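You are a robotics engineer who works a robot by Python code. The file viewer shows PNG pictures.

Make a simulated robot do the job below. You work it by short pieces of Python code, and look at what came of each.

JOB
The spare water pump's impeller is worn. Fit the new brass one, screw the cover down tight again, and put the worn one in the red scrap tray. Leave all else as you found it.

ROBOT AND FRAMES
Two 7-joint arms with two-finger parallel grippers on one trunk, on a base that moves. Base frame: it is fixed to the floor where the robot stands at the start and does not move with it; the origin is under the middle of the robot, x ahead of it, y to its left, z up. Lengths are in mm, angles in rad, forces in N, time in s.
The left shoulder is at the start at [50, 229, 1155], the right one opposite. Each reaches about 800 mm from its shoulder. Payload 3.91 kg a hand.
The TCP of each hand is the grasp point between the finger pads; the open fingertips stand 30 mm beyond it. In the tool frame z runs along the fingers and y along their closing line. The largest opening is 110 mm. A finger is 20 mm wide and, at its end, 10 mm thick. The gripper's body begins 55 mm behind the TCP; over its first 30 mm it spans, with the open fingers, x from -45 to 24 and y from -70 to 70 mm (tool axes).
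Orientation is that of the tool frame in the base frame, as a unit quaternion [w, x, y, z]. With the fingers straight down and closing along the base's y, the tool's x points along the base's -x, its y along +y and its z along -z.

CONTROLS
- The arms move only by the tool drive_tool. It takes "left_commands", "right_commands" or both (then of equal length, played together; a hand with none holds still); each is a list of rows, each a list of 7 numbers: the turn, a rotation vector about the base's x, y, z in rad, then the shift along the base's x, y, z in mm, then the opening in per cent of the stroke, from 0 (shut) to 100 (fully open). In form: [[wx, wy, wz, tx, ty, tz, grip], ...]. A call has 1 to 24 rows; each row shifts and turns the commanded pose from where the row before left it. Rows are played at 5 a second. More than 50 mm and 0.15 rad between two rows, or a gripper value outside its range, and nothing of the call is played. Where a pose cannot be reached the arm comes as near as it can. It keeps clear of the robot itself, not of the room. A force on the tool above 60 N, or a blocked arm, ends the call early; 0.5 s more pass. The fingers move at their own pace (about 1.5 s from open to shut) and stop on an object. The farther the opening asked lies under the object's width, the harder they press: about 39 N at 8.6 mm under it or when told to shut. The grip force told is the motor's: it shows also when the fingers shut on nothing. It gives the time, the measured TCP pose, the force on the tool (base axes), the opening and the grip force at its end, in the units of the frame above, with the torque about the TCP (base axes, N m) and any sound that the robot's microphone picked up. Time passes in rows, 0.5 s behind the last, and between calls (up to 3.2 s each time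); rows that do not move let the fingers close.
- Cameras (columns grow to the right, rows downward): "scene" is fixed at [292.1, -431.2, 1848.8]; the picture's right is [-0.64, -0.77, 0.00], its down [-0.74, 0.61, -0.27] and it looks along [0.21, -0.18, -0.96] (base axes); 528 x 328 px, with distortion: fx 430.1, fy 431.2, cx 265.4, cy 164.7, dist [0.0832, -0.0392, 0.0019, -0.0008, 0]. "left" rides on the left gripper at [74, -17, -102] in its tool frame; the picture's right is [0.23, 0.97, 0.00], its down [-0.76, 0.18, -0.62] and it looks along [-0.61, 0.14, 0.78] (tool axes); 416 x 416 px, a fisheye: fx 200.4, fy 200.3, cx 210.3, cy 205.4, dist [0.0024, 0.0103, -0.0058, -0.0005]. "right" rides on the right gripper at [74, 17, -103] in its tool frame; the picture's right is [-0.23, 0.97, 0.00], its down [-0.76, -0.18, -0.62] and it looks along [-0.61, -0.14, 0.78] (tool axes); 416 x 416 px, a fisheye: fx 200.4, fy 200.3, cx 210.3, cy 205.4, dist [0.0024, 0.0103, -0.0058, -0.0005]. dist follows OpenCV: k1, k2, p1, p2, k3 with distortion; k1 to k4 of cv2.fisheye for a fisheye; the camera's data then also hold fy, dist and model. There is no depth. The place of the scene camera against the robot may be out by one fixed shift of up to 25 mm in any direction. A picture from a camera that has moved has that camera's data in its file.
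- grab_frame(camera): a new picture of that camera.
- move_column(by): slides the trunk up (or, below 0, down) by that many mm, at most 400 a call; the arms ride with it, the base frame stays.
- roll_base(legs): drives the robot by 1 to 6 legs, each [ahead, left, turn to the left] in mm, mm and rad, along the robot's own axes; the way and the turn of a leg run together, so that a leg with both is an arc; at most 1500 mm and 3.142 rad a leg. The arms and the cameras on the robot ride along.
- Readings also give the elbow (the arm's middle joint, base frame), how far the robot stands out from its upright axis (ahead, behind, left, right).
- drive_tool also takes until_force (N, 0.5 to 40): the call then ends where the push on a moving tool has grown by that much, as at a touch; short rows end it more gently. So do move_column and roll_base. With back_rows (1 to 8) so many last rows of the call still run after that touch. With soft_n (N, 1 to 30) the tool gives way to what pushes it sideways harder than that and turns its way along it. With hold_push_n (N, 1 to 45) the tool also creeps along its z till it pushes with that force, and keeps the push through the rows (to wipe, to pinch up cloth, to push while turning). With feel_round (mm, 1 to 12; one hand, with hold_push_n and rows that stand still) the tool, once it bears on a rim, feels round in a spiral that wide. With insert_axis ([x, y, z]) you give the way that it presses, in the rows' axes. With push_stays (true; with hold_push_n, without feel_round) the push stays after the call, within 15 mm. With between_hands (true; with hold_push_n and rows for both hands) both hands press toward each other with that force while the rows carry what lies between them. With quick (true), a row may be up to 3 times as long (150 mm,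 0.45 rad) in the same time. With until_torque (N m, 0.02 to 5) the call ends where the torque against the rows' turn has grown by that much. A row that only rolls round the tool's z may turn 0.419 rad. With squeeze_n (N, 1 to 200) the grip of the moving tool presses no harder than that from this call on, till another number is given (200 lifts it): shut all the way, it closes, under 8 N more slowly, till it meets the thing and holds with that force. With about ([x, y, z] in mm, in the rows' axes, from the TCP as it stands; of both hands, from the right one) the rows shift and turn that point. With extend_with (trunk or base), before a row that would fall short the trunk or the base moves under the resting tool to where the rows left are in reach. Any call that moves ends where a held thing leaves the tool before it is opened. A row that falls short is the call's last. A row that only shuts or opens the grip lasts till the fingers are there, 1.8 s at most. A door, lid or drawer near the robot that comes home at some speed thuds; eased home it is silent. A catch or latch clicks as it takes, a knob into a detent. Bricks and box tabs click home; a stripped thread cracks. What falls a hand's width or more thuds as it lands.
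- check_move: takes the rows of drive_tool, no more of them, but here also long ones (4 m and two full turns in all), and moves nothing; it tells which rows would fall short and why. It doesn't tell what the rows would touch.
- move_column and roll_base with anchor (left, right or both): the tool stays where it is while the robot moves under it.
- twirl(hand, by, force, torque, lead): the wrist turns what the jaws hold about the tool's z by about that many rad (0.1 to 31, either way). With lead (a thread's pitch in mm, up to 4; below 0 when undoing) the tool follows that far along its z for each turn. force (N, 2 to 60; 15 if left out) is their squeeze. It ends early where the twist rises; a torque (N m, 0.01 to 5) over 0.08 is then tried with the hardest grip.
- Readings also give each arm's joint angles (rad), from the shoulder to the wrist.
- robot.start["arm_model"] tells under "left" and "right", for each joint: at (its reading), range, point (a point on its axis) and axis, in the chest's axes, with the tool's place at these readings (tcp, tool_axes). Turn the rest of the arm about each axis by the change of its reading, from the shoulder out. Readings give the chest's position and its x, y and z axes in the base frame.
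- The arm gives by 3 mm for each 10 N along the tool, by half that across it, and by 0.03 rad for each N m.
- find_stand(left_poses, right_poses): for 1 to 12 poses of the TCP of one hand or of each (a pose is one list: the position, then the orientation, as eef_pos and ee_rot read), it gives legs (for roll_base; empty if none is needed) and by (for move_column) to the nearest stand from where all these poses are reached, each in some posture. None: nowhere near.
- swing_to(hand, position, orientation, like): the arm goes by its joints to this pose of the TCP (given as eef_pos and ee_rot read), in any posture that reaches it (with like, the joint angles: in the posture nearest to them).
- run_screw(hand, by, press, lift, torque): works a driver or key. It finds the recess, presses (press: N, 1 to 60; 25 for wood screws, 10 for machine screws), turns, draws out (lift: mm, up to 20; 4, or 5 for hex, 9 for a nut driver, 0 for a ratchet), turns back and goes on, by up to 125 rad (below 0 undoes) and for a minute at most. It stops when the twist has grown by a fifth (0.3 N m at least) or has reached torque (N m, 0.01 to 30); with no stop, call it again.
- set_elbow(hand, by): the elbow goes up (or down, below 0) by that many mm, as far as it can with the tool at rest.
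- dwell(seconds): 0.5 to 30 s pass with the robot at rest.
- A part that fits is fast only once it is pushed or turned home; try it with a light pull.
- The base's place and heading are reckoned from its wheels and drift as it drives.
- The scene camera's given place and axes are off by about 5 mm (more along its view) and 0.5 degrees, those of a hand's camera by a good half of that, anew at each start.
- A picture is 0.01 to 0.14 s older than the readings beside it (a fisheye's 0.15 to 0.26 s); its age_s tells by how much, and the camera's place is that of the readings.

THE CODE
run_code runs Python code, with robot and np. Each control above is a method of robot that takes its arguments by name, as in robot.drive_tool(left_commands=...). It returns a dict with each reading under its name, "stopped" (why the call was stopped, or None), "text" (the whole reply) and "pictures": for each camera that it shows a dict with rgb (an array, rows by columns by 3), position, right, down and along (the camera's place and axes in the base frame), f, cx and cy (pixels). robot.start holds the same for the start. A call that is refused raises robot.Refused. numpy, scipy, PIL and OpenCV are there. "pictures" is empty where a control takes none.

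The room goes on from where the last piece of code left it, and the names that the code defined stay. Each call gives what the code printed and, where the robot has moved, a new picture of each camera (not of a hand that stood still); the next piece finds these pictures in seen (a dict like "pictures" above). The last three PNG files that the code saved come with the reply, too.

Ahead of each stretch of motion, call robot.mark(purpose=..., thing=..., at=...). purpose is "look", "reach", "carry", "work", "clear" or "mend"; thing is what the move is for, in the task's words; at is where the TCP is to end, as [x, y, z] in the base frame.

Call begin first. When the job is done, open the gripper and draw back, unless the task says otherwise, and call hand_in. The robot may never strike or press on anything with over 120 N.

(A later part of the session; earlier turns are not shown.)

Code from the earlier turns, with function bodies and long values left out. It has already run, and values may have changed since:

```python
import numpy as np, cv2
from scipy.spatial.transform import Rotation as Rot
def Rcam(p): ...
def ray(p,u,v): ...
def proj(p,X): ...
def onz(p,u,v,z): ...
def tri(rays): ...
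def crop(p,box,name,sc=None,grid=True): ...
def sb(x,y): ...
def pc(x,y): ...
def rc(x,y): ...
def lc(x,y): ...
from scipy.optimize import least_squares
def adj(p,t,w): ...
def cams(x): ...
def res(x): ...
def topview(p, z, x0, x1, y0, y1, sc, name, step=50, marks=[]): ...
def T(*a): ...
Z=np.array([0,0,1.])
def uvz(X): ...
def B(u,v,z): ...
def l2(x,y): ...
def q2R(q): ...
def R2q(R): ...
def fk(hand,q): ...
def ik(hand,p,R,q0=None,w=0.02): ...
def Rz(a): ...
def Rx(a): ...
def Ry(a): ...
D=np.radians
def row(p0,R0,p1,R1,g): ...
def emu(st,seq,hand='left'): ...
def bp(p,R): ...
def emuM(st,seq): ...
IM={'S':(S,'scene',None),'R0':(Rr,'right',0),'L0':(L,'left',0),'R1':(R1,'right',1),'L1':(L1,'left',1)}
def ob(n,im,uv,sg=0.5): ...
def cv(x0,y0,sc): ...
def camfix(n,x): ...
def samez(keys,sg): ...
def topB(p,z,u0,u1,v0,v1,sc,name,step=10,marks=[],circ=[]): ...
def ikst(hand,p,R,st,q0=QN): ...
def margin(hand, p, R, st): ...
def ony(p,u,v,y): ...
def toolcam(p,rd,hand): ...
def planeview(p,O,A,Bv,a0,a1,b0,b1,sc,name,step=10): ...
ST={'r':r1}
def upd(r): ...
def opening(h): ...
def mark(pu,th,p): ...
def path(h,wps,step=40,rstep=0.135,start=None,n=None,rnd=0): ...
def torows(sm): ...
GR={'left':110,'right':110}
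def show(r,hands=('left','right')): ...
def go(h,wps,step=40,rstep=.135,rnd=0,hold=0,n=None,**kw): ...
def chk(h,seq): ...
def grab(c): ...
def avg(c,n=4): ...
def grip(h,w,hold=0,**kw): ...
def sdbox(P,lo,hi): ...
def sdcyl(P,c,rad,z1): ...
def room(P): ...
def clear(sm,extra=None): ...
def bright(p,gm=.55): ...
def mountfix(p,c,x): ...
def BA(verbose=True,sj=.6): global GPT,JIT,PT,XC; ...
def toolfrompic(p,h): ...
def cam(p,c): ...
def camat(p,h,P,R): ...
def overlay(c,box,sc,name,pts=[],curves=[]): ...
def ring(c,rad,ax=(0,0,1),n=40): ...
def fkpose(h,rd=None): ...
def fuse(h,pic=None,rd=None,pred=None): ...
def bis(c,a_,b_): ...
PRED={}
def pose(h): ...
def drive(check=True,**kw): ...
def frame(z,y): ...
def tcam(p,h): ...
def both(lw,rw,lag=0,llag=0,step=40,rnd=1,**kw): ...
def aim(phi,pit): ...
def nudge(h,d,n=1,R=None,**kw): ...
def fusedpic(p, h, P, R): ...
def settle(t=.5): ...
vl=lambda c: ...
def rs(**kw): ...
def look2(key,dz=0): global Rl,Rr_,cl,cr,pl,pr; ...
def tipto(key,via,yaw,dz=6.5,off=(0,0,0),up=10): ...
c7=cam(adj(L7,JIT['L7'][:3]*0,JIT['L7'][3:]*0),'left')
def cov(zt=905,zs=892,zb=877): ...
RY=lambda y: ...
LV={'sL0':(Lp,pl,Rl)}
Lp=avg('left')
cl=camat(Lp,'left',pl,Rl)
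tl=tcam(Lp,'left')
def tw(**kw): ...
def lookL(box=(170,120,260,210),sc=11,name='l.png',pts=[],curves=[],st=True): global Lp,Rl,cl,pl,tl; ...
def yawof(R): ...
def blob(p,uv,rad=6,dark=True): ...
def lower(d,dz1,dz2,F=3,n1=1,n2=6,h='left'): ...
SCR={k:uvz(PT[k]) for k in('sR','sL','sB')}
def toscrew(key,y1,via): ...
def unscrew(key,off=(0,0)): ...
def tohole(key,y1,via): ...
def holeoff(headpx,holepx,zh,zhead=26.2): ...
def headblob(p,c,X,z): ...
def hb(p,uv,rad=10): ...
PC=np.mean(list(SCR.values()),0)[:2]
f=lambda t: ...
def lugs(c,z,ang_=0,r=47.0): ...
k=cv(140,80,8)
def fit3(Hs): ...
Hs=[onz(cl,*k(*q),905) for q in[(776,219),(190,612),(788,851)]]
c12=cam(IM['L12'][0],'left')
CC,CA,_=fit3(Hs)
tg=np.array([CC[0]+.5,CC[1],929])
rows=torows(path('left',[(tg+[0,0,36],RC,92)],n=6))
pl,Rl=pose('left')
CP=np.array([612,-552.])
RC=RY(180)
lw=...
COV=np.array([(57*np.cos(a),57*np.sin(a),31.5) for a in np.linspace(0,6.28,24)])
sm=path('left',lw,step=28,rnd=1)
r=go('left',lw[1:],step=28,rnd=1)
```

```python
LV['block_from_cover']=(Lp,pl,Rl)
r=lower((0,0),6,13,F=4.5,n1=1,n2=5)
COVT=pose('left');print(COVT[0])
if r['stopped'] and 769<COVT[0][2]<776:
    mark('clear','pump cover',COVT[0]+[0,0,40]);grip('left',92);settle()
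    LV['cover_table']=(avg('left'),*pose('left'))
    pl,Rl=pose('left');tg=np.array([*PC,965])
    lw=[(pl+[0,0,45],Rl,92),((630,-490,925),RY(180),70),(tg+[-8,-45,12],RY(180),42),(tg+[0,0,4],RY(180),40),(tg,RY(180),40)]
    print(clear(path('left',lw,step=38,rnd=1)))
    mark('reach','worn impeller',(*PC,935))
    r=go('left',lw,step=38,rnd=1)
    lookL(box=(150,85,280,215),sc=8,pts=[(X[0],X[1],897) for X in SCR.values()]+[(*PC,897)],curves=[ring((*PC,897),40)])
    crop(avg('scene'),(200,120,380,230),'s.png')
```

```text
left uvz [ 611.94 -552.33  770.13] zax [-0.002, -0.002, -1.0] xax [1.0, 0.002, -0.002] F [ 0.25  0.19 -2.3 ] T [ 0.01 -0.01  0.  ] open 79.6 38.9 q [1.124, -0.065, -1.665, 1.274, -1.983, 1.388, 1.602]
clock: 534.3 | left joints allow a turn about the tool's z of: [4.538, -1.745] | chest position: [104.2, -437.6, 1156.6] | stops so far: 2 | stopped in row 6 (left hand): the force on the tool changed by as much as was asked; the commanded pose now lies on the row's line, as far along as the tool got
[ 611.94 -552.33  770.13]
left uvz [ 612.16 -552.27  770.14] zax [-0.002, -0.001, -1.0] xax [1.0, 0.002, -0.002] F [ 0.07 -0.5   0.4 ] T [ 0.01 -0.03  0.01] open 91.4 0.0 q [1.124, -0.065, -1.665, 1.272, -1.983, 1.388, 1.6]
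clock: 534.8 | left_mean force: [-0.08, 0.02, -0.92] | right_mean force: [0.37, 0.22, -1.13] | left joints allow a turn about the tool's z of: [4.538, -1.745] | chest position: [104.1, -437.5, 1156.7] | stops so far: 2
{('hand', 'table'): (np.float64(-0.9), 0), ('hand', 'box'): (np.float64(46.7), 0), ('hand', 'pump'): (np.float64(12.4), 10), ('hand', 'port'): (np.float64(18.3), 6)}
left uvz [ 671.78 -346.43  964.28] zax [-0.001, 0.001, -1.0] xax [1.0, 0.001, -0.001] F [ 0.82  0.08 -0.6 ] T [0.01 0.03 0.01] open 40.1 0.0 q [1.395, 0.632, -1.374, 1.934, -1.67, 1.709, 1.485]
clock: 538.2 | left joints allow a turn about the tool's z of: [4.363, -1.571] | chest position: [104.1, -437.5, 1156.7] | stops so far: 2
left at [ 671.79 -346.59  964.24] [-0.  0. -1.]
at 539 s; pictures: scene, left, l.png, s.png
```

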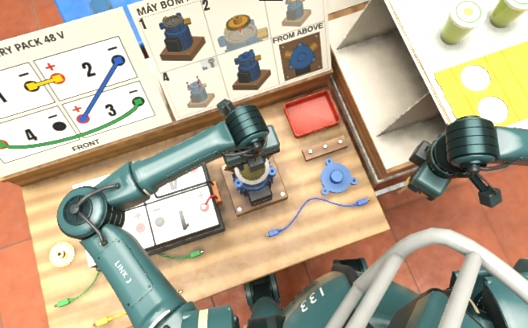

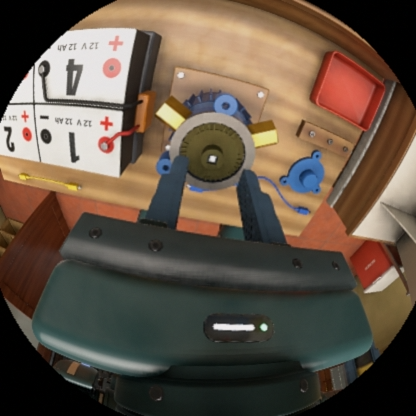

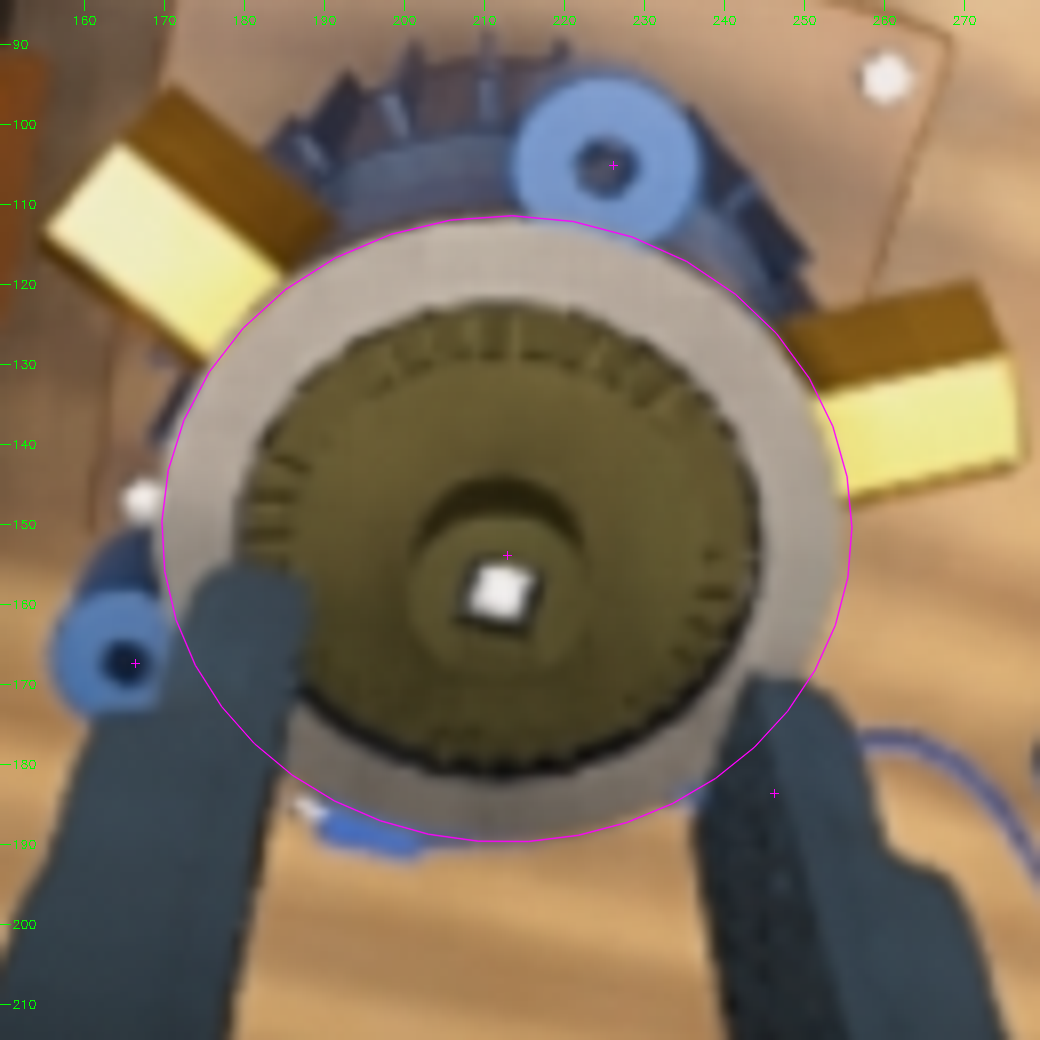

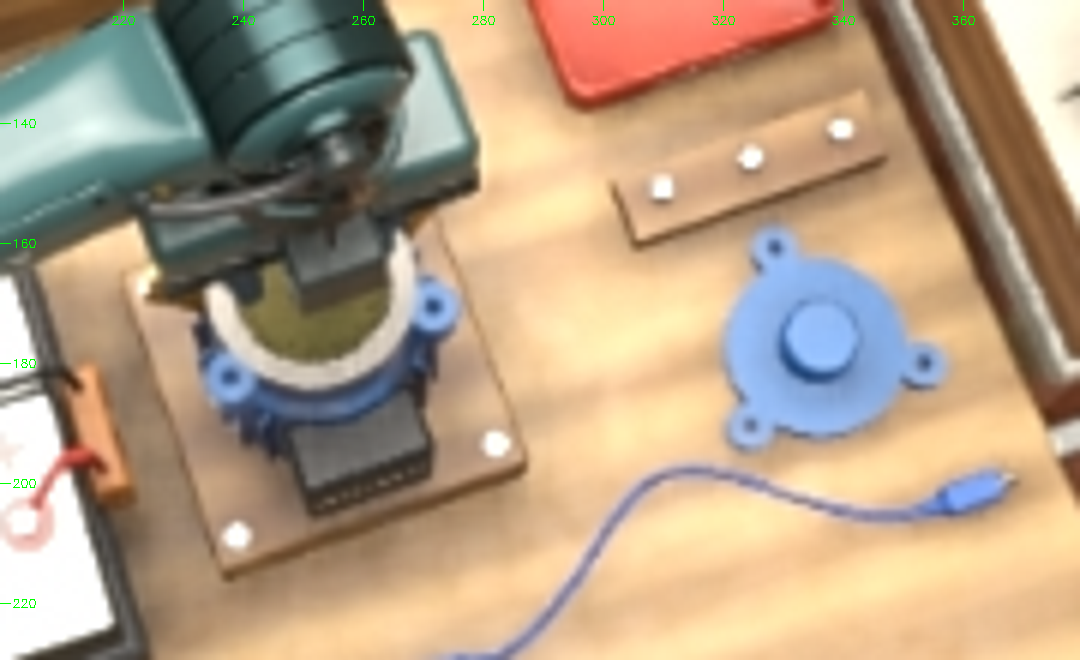

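```python
LV['open1']=(Lp,pl,Rl);k=cv(150,85,8)
lg=[onz(cl,*k(606,168),897),onz(cl,*k(127,663),897)];print(lg,SCR)
off=(lg[0][:2]-SCR['sB'][:2]+lg[1][:2]-SCR['sL'][:2])/2;print('off',off)
ax0=(np.array([*(PC+off),900]),Z)
for n,q in[('hubtop',(500,597)),('shafttop',(500,591))]: print(n,tri([ray(cl,*k(*q)),ax0]))
for z in(890,893,896): print(z,[np.linalg.norm(onz(cl,*k(*q),z)[:2]-PC-off) for q in[(500,478),(412,570),(588,570)]],[np.linalg.norm(onz(cl,*k(*q),z)[:2]-PC-off) for q in[(500,303),(243,520),(755,530),(500,762)]])
c0=PC+off
_=topview(cl,905,c0[0]-18,c0[0]+18,c0[1]-18,c0[1]+18,26,'t1.png',5,marks=[c0])
```

```text
[array([ 718.11, -346.06,  897.  ]), array([ 648.24, -304.85,  897.  ])] {'sR': array([ 647.94, -386.92,  909.08]), 'sL': array([ 648.49, -305.88,  909.09]), 'sB': array([ 718.62, -346.72,  909.03])}
off [-0.38  0.85]
hubtop (array([ 671.31, -345.69,  907.8 ]), [0.0, 0.0])
shafttop (array([ 671.31, -345.69,  906.26]), [0.0, 0.0])
890 [np.float64(7.099589839661308), np.float64(11.481898787258919), np.float64(11.764649535781958)] [np.float64(28.489919925292117), np.float64(30.489181418427), np.float64(30.615201805224817), np.float64(32.114595411000046)]
893 [np.float64(8.26746617098551), np.float64(10.823183721110198), np.float64(11.086244347541191)] [np.float64(29.295463410479368), np.float64(30.106343115004822), np.float64(30.146496742344926), np.float64(30.28133002019984)]
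896 [np.float64(9.435480673305678), np.float64(10.308123378615534), np.float64(10.546825287596)] [np.float64(30.101019149406053), np.float64(29.7796775966562), np.float64(29.734579407758783), np.float64(28.448066002485405)]
at 539 s; pictures: t1.png
```

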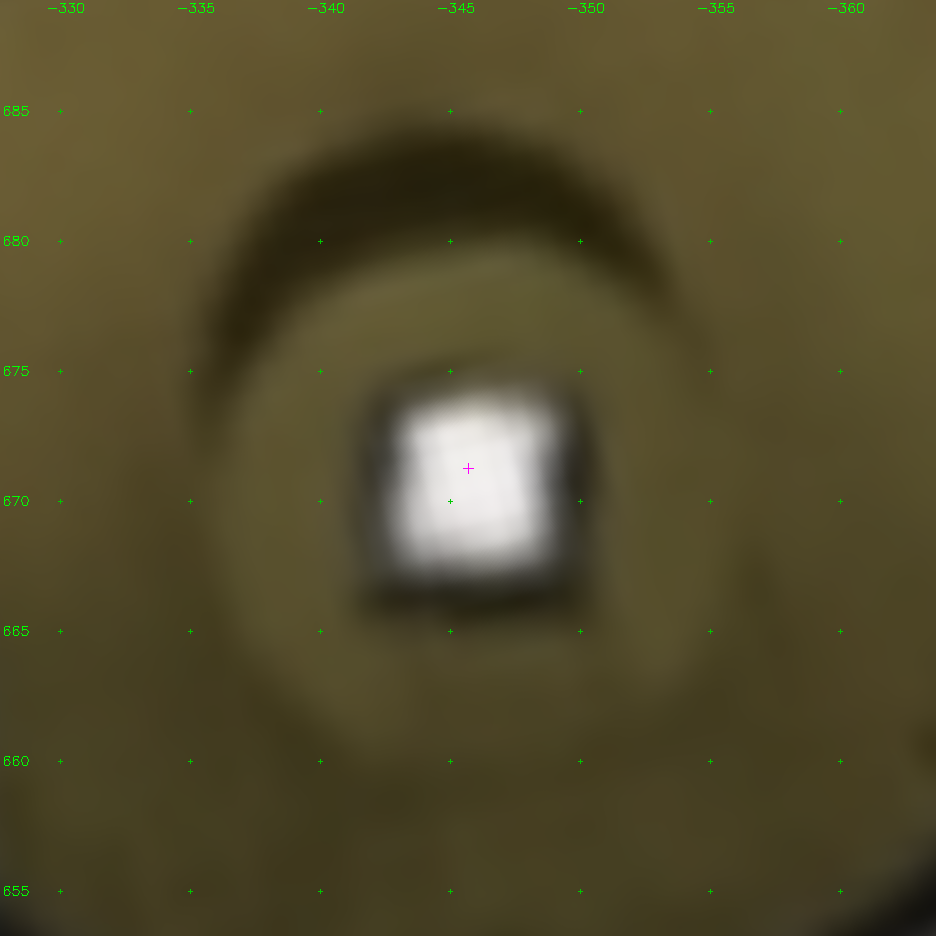

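```python
tg=np.array([c0[0],c0[1],928.0]);mark('reach','worn impeller',tg)
r=go('left',[(tg+[0,0,16],RY(180),30),(tg,RY(180),30)],n=5,until_force=4)
if not r['stopped']:
    r=grip('left',0);settle();Lw=avg('left');WG=fuse('left',Lw,pred=PRED['left']);LV['worn_grip']=(Lw,*WG);print(WG[0])
    crop(Lw,(150,110,280,240),'l2.png',sc=8)
    if 16<opening('left')<24:
        mark('carry','worn impeller',(796,-539,780))
        r=drive(left=[[0,0,0,0,0,3,0]]*2+[[0,0,0,0,0,5,0]]*4,until_force=12)
        lookL(box=(150,110,280,240),sc=8);print(ST['r']['left_mean force'])
```

```text
left uvz [ 672.02 -345.34  928.4 ] zax [-0.002, 0.001, -1.0] xax [1.0, 0.002, -0.002] F [0.59 0.42 0.5 ] T [ 0.   -0.01 -0.01] open 30.4 0.0 q [1.332, 0.637, -1.414, 1.925, -1.744, 1.651, 1.471]
clock: 540.5 | left joints allow a turn about the tool's z of: [4.363, -1.571] | chest position: [104.1, -437.5, 1156.7] | stops so far: 2
left uvz [ 672.28 -345.35  928.52] zax [-0.002, 0.001, -1.0] xax [1.0, 0.002, -0.002] F [-0.44  0.06 -0.8 ] T [0.02 0.02 0.  ] open 18.9 39.0 q [1.332, 0.637, -1.414, 1.925, -1.744, 1.649, 1.471]
clock: 541.0 | left_mean force: [-0.41, 0.06, 0.24] | right_mean force: [-0.23, 0.16, -0.69] | left joints allow a turn about the tool's z of: [4.363, -1.571] | chest position: [104.1, -437.5, 1156.7] | stops so far: 2
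[ 672.49 -345.47  929.  ]
left uvz [ 671.71 -345.61  953.88] zax [-0.002, 0.001, -1.0] xax [1.0, 0.002, -0.002] F [-0.25 -0.19 -0.5 ] T [-0.03  0.01  0.03] open 18.9 38.7 q [1.374, 0.635, -1.381, 1.934, -1.691, 1.695, 1.482]
clock: 543.2 | left joints allow a turn about the tool's z of: [4.363, -1.571] | chest position: [104.1, -437.5, 1156.7] | stops so far: 2
left at [ 672.22 -345.7   954.04] [-0.  0. -1.]
[0.29, 0.38, -0.98]
at 544 s; pictures: scene, left, l2.png, l.png
```

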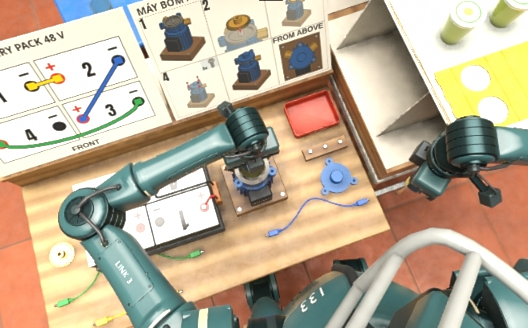

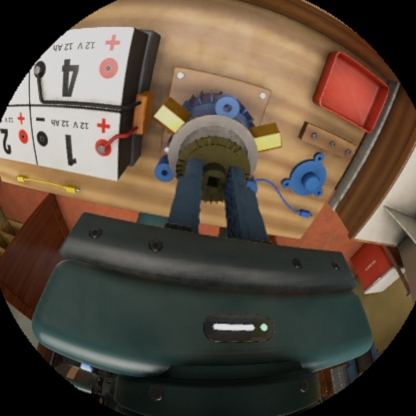

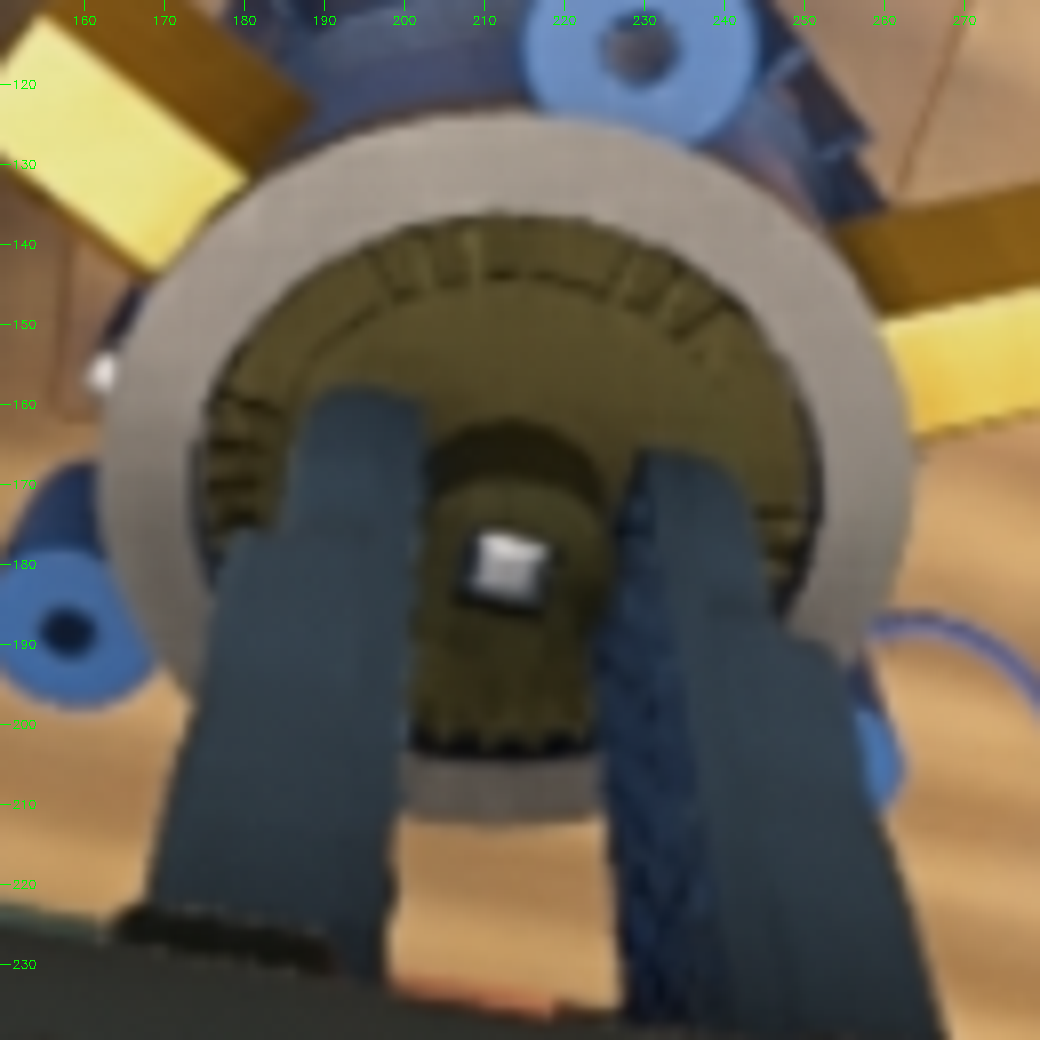

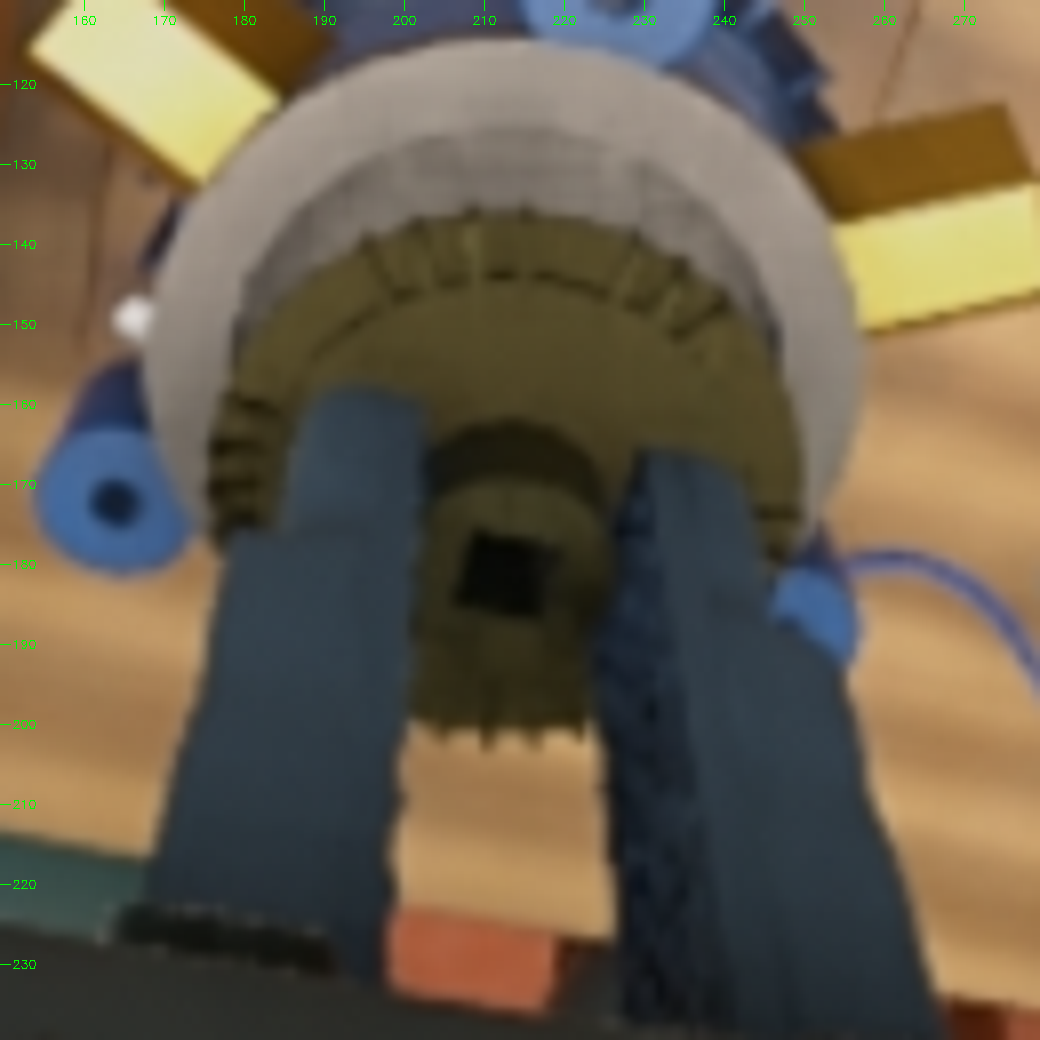

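```python
pl,Rl=pose('left')
Lq,pq,Rq=LV['block3'];cq=camat(Lq,'left',pq,Rq)
_=topview(cq,765,735,875,-640,-480,6,'t1.png',10)
for tgt_ in[(793,-536),(797,-540)]:
  for tl_ in(0,4,7):
    Rt_=Rot.from_rotvec(np.array([-.6,-.8,0])*D(tl_)).as_matrix()@RY(105)
    print(tgt_,tl_,Rt_[:,2],chk('left',[((720,-450,960),RY(150)),((*tgt_,860),Rt_),((*tgt_,777),Rt_)]))
```

```text
(793, -536) 0 [ 0.  0. -1.] left hand would fall short: row 3 (row 3: joint 2 at its end (1 is at the shoulder); short by 15.0 mm and 0.0 rad; the last pose is in reach with the trunk moved by -50.0 mm; with extend_with the robot looks for a place from which the rows are in reach)
(793, -536) 4 [ 0.06 -0.04 -1.  ] every row is in reach
(793, -536) 7 [ 0.1  -0.07 -0.99] every row is in reach
(797, -540) 0 [ 0.  0. -1.] left hand would fall short: row 3 (row 3: joint 2 at its end (1 is at the shoulder); short by 36.0 mm and 0.0 rad; the last pose is in reach with the trunk moved by -50.0 mm; with extend_with the robot looks for a place from which the rows are in reach)
(797, -540) 4 [ 0.06 -0.04 -1.  ] every row is in reach
(797, -540) 7 [ 0.1  -0.07 -0.99] every row is in reach
at 544 s; pictures: scene, t1.png
```

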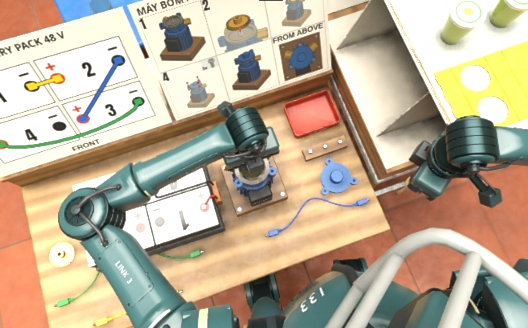

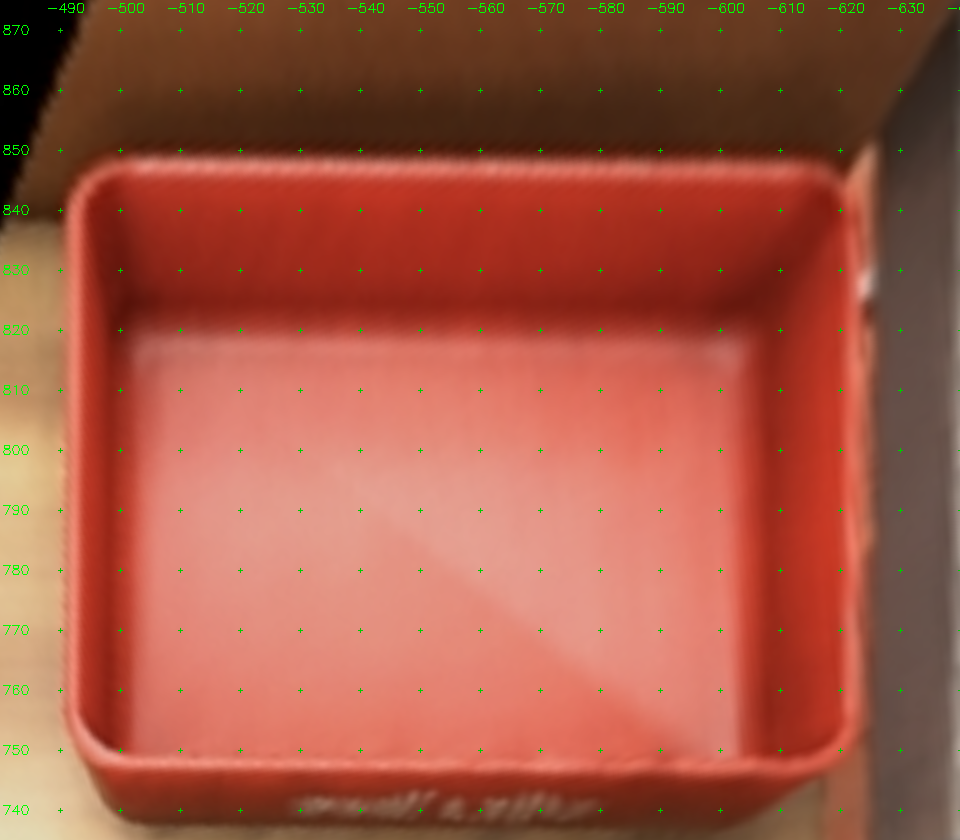

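```python
Rt_=Rot.from_rotvec(np.array([-.6,-.8,0])*D(5)).as_matrix()@RY(105);TT=np.array([794,-539.])
lw=[(pl+[6,-10,12],RY(176),0),((740,-470,955),RY(140),0),((*(TT+[-2,2]),860),Rt_,0),((*TT,793),Rt_,0)]
IMP=np.array([(30*np.cos(a),30*np.sin(a),38) for a in np.linspace(0,6.28,16)])
print(clear(path('left',lw,step=35,rnd=1)[1:],IMP))
r=go('left',lw,step=35,rnd=1)
r=lower((0,0),4,14,F=3,n2=5)
lookL(box=(110,60,330,260),sc=5)
```

```text
{('hand', 'pump'): (np.float64(6.8), 0), ('hand', 'port'): (np.float64(36.9), 3), ('load', 'pump'): (np.float64(0.4), 1), ('load', 'port'): (np.float64(28.2), 3), ('load', 'rail'): (np.float64(38.5), 12), ('load', 'poster'): (np.float64(45.0), 9), ('hand', 'rail'): (np.float64(32.0), 12), ('hand', 'poster'): (np.float64(26.8), 12), ('hand', 'box'): (np.float64(27.6), 12), ('hand', 'table'): (np.float64(20.9), 12), ('load', 'table'): (np.float64(11.5), 12)}
left uvz [ 792.61 -538.17  793.5 ] zax [0.067, -0.057, -0.996] xax [0.256, -0.964, 0.073] F [ 0.7  -0.18 -1.2 ] T [0.01 0.01 0.  ] open 18.9 38.8 q [1.237, -0.182, -1.567, 0.572, -1.829, 1.246, -0.319]
clock: 546.7 | left joints allow a turn about the tool's z of: [2.618, -3.316] | chest position: [104.2, -437.6, 1156.7] | stops so far: 2
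left uvz [ 793.45 -538.73  783.23] zax [0.066, -0.06, -0.996] xax [0.256, -0.964, 0.075] F [-1.3   0.07  0.1 ] T [0.01 0.06 0.  ] open 18.9 39.3 q [1.22, -0.215, -1.569, 0.499, -1.827, 1.223, -0.356]
clock: 548.3 | left joints allow a turn about the tool's z of: [2.618, -3.316] | chest position: [104.0, -437.5, 1156.6] | stops so far: 2 | stopped in row 5 (left hand): the force on the tool changed by as much as was asked; the commanded pose now lies on the row's line, as far along as the tool got
left at [ 793.45 -538.95  783.66] [ 0.07 -0.06 -1.  ]
at 549 s; pictures: scene, left, l.png
```

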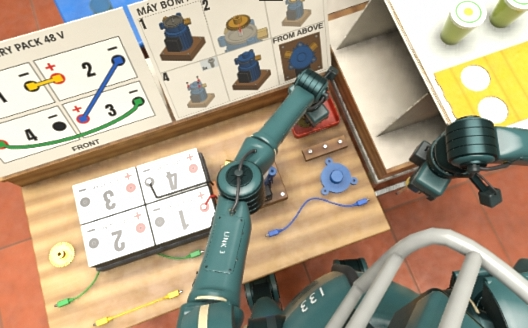

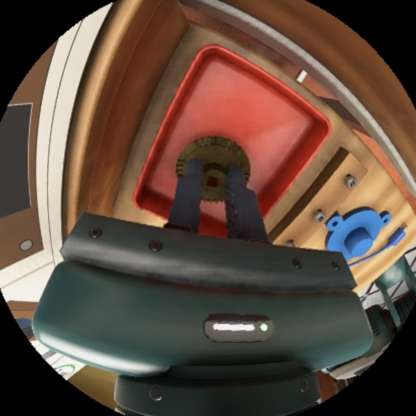

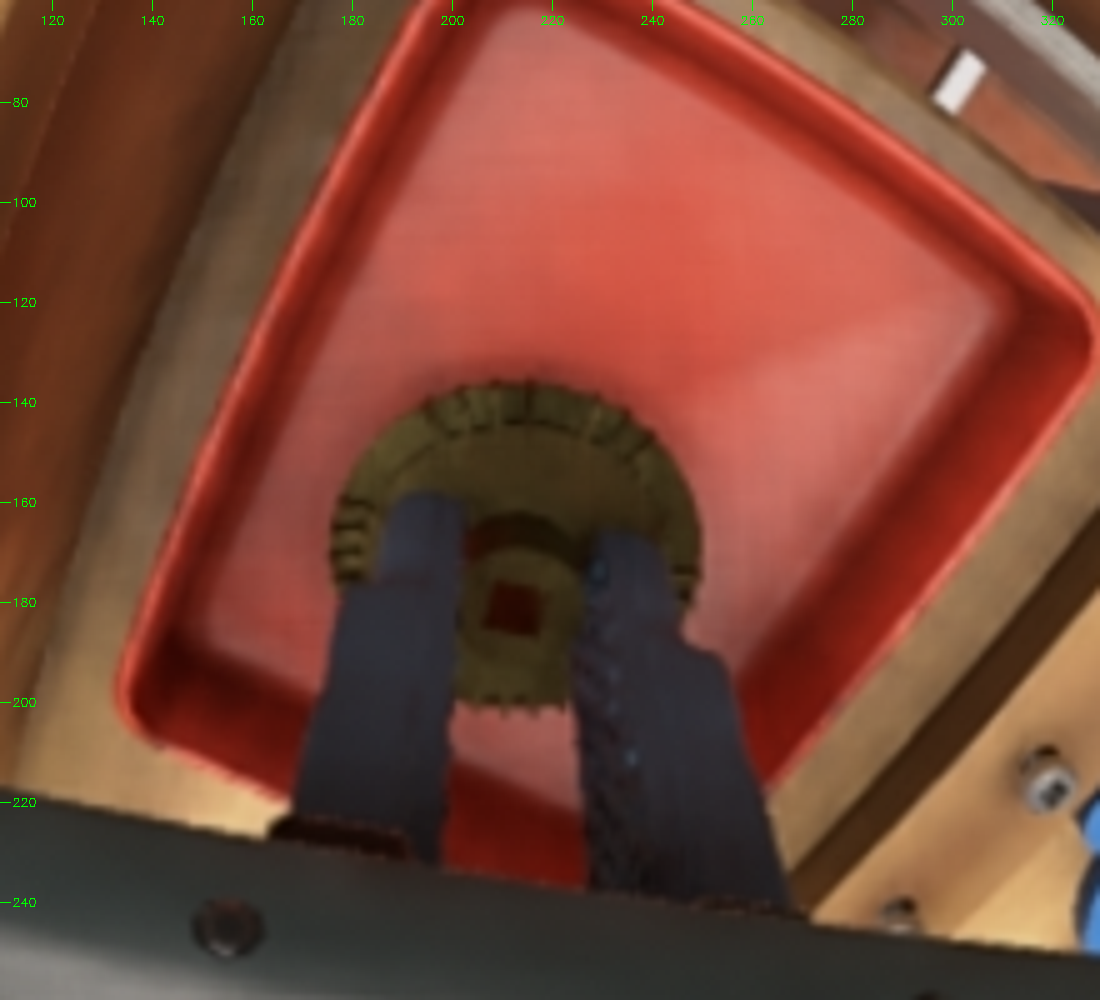

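```python
mark('clear','worn impeller',pl+[0,0,50]);grip('left',32)
pl,Rl=pose('left');NI=np.array([664.5,159.5]);tg=np.array([*NI,812])
lw=[(pl-Rl[:,2]*55,Rl,32),((760,-470,935),RY(108),32),((715,-330,975),RY(112),32),((680,-50,950),RY(118),32),((*(NI+[0,-12]),905),RY(120),32),((*NI,850),RY(120),32),(tg,RY(120),32)]
sm=path('left',lw,step=46,rnd=1);print(len(sm),clear(sm))
mark('reach','new brass impeller',(*NI,779))
r=go('left',lw,step=46,rnd=1)
lookL(box=(160,100,270,210),sc=9,pts=[(*NI,759)],curves=[ring((*NI,747),30)])
crop(avg('scene'),(200,80,380,230),'s.png')
```

```text
left uvz [ 793.59 -538.73  783.39] zax [0.065, -0.059, -0.996] xax [0.256, -0.964, 0.074] F [-0.22  0.03  0.2 ] T [-0.02  0.02  0.03] open 31.8 0.1 q [1.22, -0.215, -1.567, 0.499, -1.827, 1.223, -0.356]
clock: 549.3 | left_mean force: [-0.19, 0.02, 0.12] | right_mean force: [0.22, -0.39, -0.73] | left joints allow a turn about the tool's z of: [2.618, -3.316] | chest position: [104.1, -437.5, 1156.7] | stops so far: 2
22 {('hand', 'table'): (np.float64(10.5), 0), ('hand', 'rail'): (np.float64(24.2), 0), ('hand', 'poster'): (np.float64(22.2), 0), ('hand', 'box'): (np.float64(28.5), 0), ('hand', 'pump'): (np.float64(16.2), 6), ('hand', 'port'): (np.float64(31.5), 6), ('hand', 'bat'): (np.float64(43.8), 18)}
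left uvz [666.11 158.52 811.29] zax [0.004, 0.003, -1.0] xax [0.501, -0.866, -0.0] F [0.49 0.7  0.2 ] T [-0.01 -0.01 -0.01] open 31.8 0.1 q [1.108, 1.616, -1.651, 1.447, -1.477, 1.031, -1.038]
clock: 554.1 | left joints allow a turn about the tool's z of: [1.92, -4.014] | chest position: [105.6, -438.5, 1157.0] | stops so far: 2
left at [666.47 158.23 811.27] [ 0.  0. -1.]
at 555 s; pictures: scene, left, l.png, s.png
```

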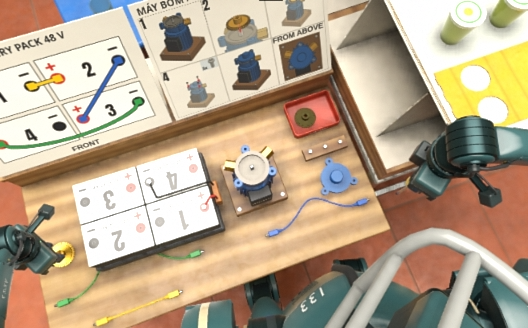

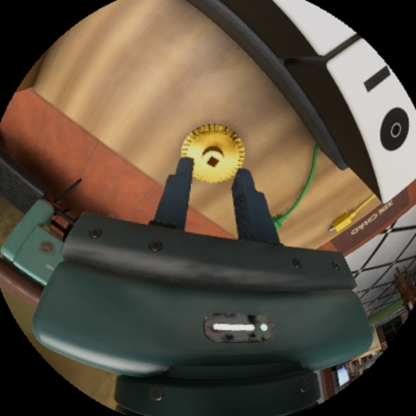

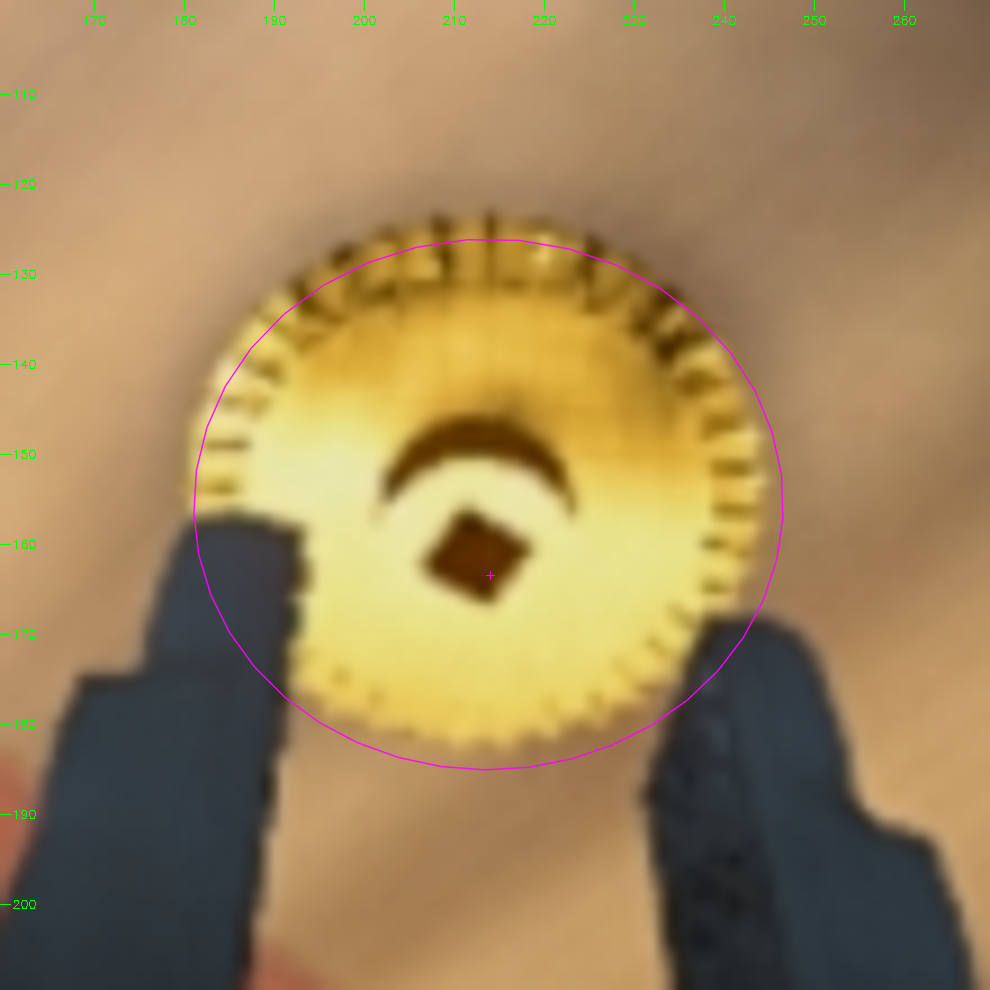

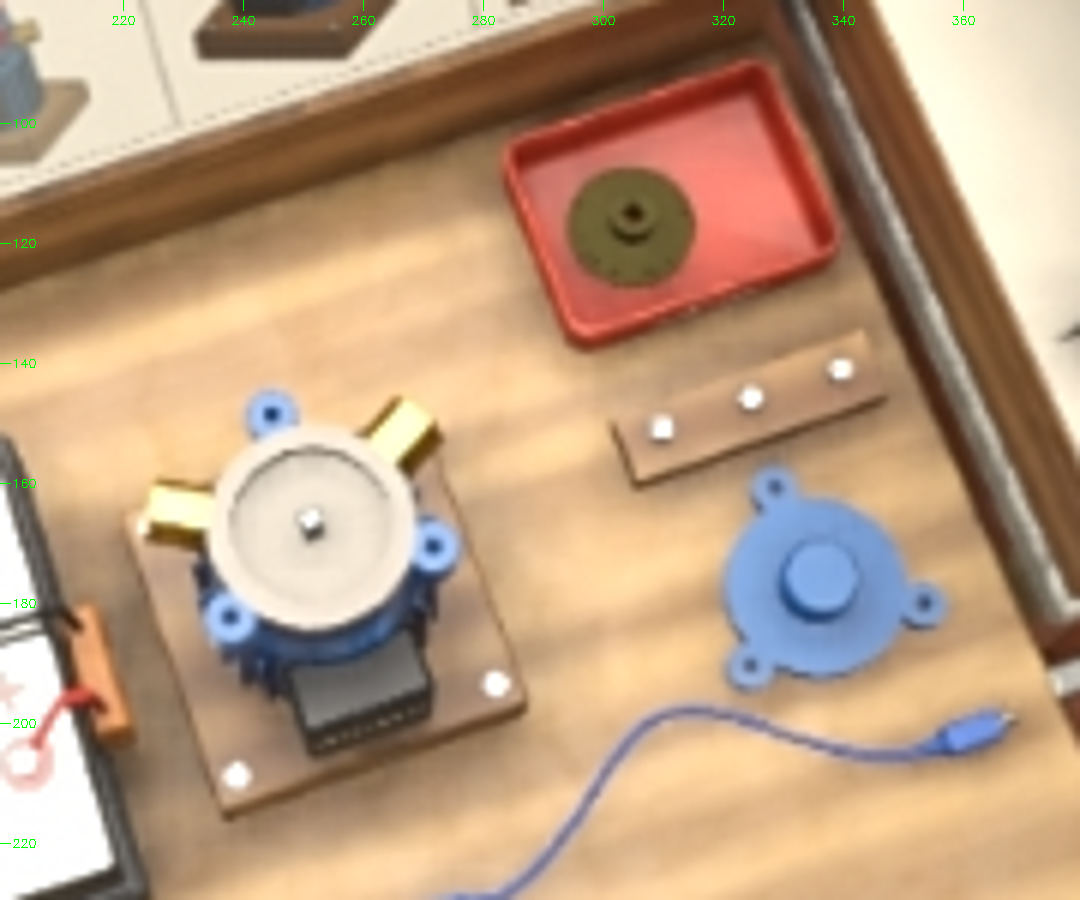

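```python
k=cv(160,100,9)
def sq(P):
    P=np.array(P);c=P.mean(0);a=[np.arctan2(*(h-c)[[1,0]])-np.pi/4 for h in P];return c,np.degrees(np.angle(np.mean(np.exp(4j*np.array(a))))/4),np.linalg.norm(P-c,axis=1)*2**.5
for z in(756,758): print(sq([onz(cl,*k(*q),z) for q in[(467,508),(534,549),(491,605),(420,565)]]))
print([onz(cl,*k(*q),745) for q in[(475,216),(187,485),(764,490),(475,745)]])
NC,NA,_=sq([onz(cl,*k(*q),757) for q in[(467,508),(534,549),(491,605),(420,565)]])
_=topview(cl,757,NC[0]-15,NC[0]+15,NC[1]-15,NC[1]+15,30,'t1.png',5,marks=[NC])
tw_=tcam(Lw,'left');kk=cv(150,110,8)
print('worn bore in tool',sq([onz(tw_,*kk(*q),20.5) for q in[(471,530),(557,541),(543,618),(455,606)]]))
```

```text
(array([665.61, 159.94, 756.  ]), np.float64(8.891636169028724), array([7.59, 7.75, 7.69, 8.05]))
(array([666.29, 159.23, 758.  ]), np.float64(8.891636169028951), array([7.49, 7.65, 7.6 , 7.95]))
[array([687.17, 137.31, 745.  ]), array([689.45, 177.81, 745.  ]), array([646.07, 137.94, 745.  ]), array([646.26, 180.89, 745.  ])]
worn bore in tool (array([-0.9, -0.3, 20.5]), np.float64(-4.009062535989501), array([7.95, 8.05, 8.23, 8.21]))
at 555 s; pictures: t1.png
```

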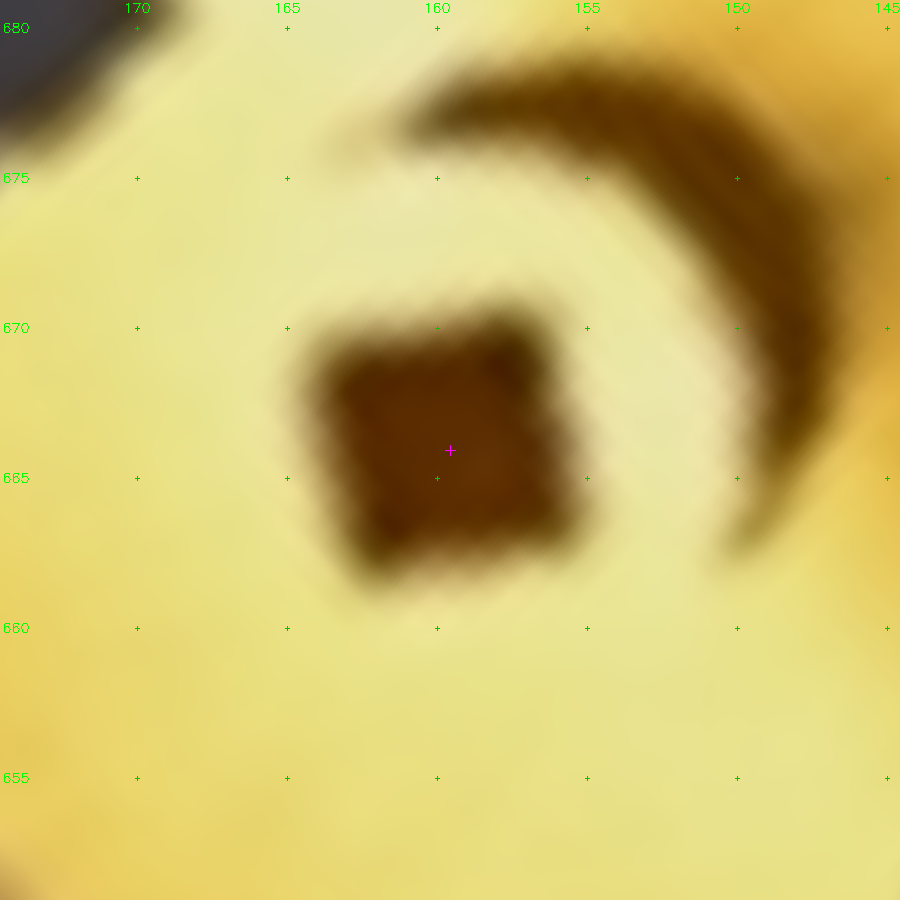

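```python
from scipy.special import erf
def fitsq(c,C0,z,half=4.1,R=7.2,sign=1,a0=0):
    uv0=proj(c,[C0[0],C0[1],z])[0];x0,y0=uv0.round().astype(int);P=[];G=[]
    g=c['rgb'].astype(float)[...,:2].mean(2)
    for y in range(y0-14,y0+15):
        for x in range(x0-14,x0+15):
            X=onz(c,x,y,z)[:2]
            if np.linalg.norm(X-C0[:2])<R: P.append(X);G.append(g[y,x])
    P=np.array(P);G=np.array(G)
    def f(p):
        d=(P-p[:2])@Rz(p[2])[:2,:2];m=np.prod((erf((p[3]-d)/p[4])+erf((p[3]+d)/p[4]))/2,1)
        return p[5]+p[7]*d[:,0]+p[8]*d[:,1]+(p[6]-p[5])*m-G
    o=least_squares(f,[C0[0],C0[1],D(a0),half,.8,G.max() if sign>0 else G.min(),G.min() if sign>0 else G.max(),0,0])
    return o.x[:2],np.degrees(o.x[2]),2*o.x[3],o.x[4],np.sqrt(np.mean(o.fun**2))
print('new',fitsq(cl,np.array([666.6,158.9]),759,a0=10))
Lo,po,Ro=LV['open1'];co=camat(Lo,'left',po,Ro)
print('shaft',fitsq(co,c0,906.5,half=3,R=5,sign=-1))
cw=camat(Lw,'left',*WG);print('shaft2',fitsq(cw,c0,906.5,half=3,R=4.6,sign=-1))
_=topview(cw,908,c0[0]-12,c0[0]+12,c0[1]-12,c0[1]+12,35,'t1.png',5,marks=[c0])
```

```text
new (array([666.82, 159.  ]), np.float64(10.56736903932828), np.float64(7.917223945739414), np.float64(0.9842253580517001), np.float64(4.6822478041761375))
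shaft (array([ 671.42, -345.71]), np.float64(-1.3466700325951573), np.float64(5.4293124389270355), np.float64(0.9842886509271779), np.float64(11.756480830680246))
shaft2 (array([ 671.57, -345.28]), np.float64(-0.06097436134390511), np.float64(5.48214680985403), np.float64(0.7968282932659376), np.float64(16.228198524116983))
at 555 s; pictures: t1.png
```

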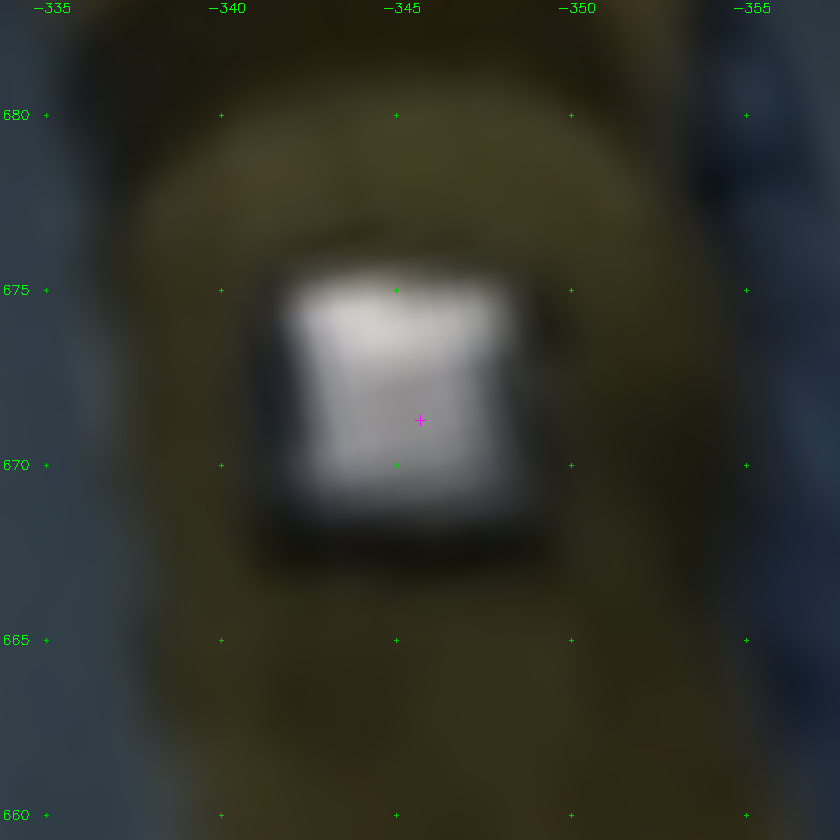

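```python
tg=np.array([666.7,159.0,779.3]);mark('reach','new brass impeller',tg)
r=go('left',[(tg+[0,0,12],RY(101.5),30),(tg,RY(100.6),30)],n=5,until_force=4)
r=grip('left',0);settle();Ln=avg('left');NG=fuse('left',Ln,pred=PRED.get('left'));LV['new_grip']=(Ln,*NG);print(NG[0])
tn=tcam(Ln,'left');print('in tool',fitsq(tn,np.array([0,0.]),20.5,R=7))
crop(Ln,(150,110,280,240),'l2.png',sc=8)
if 16<opening('left')<24:
    mark('carry','new brass impeller',(*c0,928.5))
    pl,Rl=pose('left')
    r=go('left',[(pl+[0,0,45],Rl,0)],n=3)
    lookL(box=(150,110,280,240),sc=8);print(ST['r']['left_mean force']);print('in tool',fitsq(tl,np.array([0,0.]),20.5,R=7))
```

```text
left uvz [667.04 159.08 779.92] zax [0.001, 0.002, -1.0] xax [0.183, -0.983, -0.001] F [0.5  0.07 0.2 ] T [ 0.01 -0.04 -0.03] open 30.4 0.1 q [1.047, 1.56, -1.681, 1.384, -1.443, 0.946, -1.4]
clock: 556.4 | left joints allow a turn about the tool's z of: [1.571, -4.363] | chest position: [105.7, -438.4, 1157.0] | stops so far: 2
left uvz [667.26 158.94 780.1 ] zax [0.003, 0.002, -1.0] xax [0.181, -0.983, -0.002] F [0.16 0.16 0.5 ] T [ 0.01 -0.02 -0.02] open 18.9 38.5 q [1.047, 1.56, -1.681, 1.386, -1.445, 0.944, -1.4]
clock: 557.2 | left_mean force: [-0.14, 0.27, 0.23] | right_mean force: [-0.22, 0.12, -0.98] | left joints allow a turn about the tool's z of: [1.571, -4.363] | chest position: [105.7, -438.4, 1157.0] | stops so far: 2
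[667.09 158.99 780.55]
in tool (array([ 0.99, -0.93]), np.float64(-0.8552046405289889), np.float64(7.789335256140827), np.float64(0.8722462338552155), np.float64(14.51507971286708))
left uvz [666.8  159.32 824.86] zax [0.003, 0.003, -1.0] xax [0.181, -0.983, -0.002] F [ 0.5   0.07 -1.  ] T [ 0.02  0.01 -0.01] open 18.9 39.5 q [1.093, 1.639, -1.6, 1.466, -1.48, 1.068, -1.381]
clock: 558.7 | left joints allow a turn about the tool's z of: [1.571, -4.363] | chest position: [105.8, -438.4, 1157.0] | stops so far: 2
left at [666.73 159.46 824.4 ] [ 0.  0. -1.]
[-0.18, -0.15, -0.54]
in tool (array([ 0.99, -0.75]), np.float64(0.8173696084127177), np.float64(7.839944609124884), np.float64(0.8355400090285732), np.float64(15.773288471762154))
at 559 s; pictures: scene, left, l2.png, l.png
```

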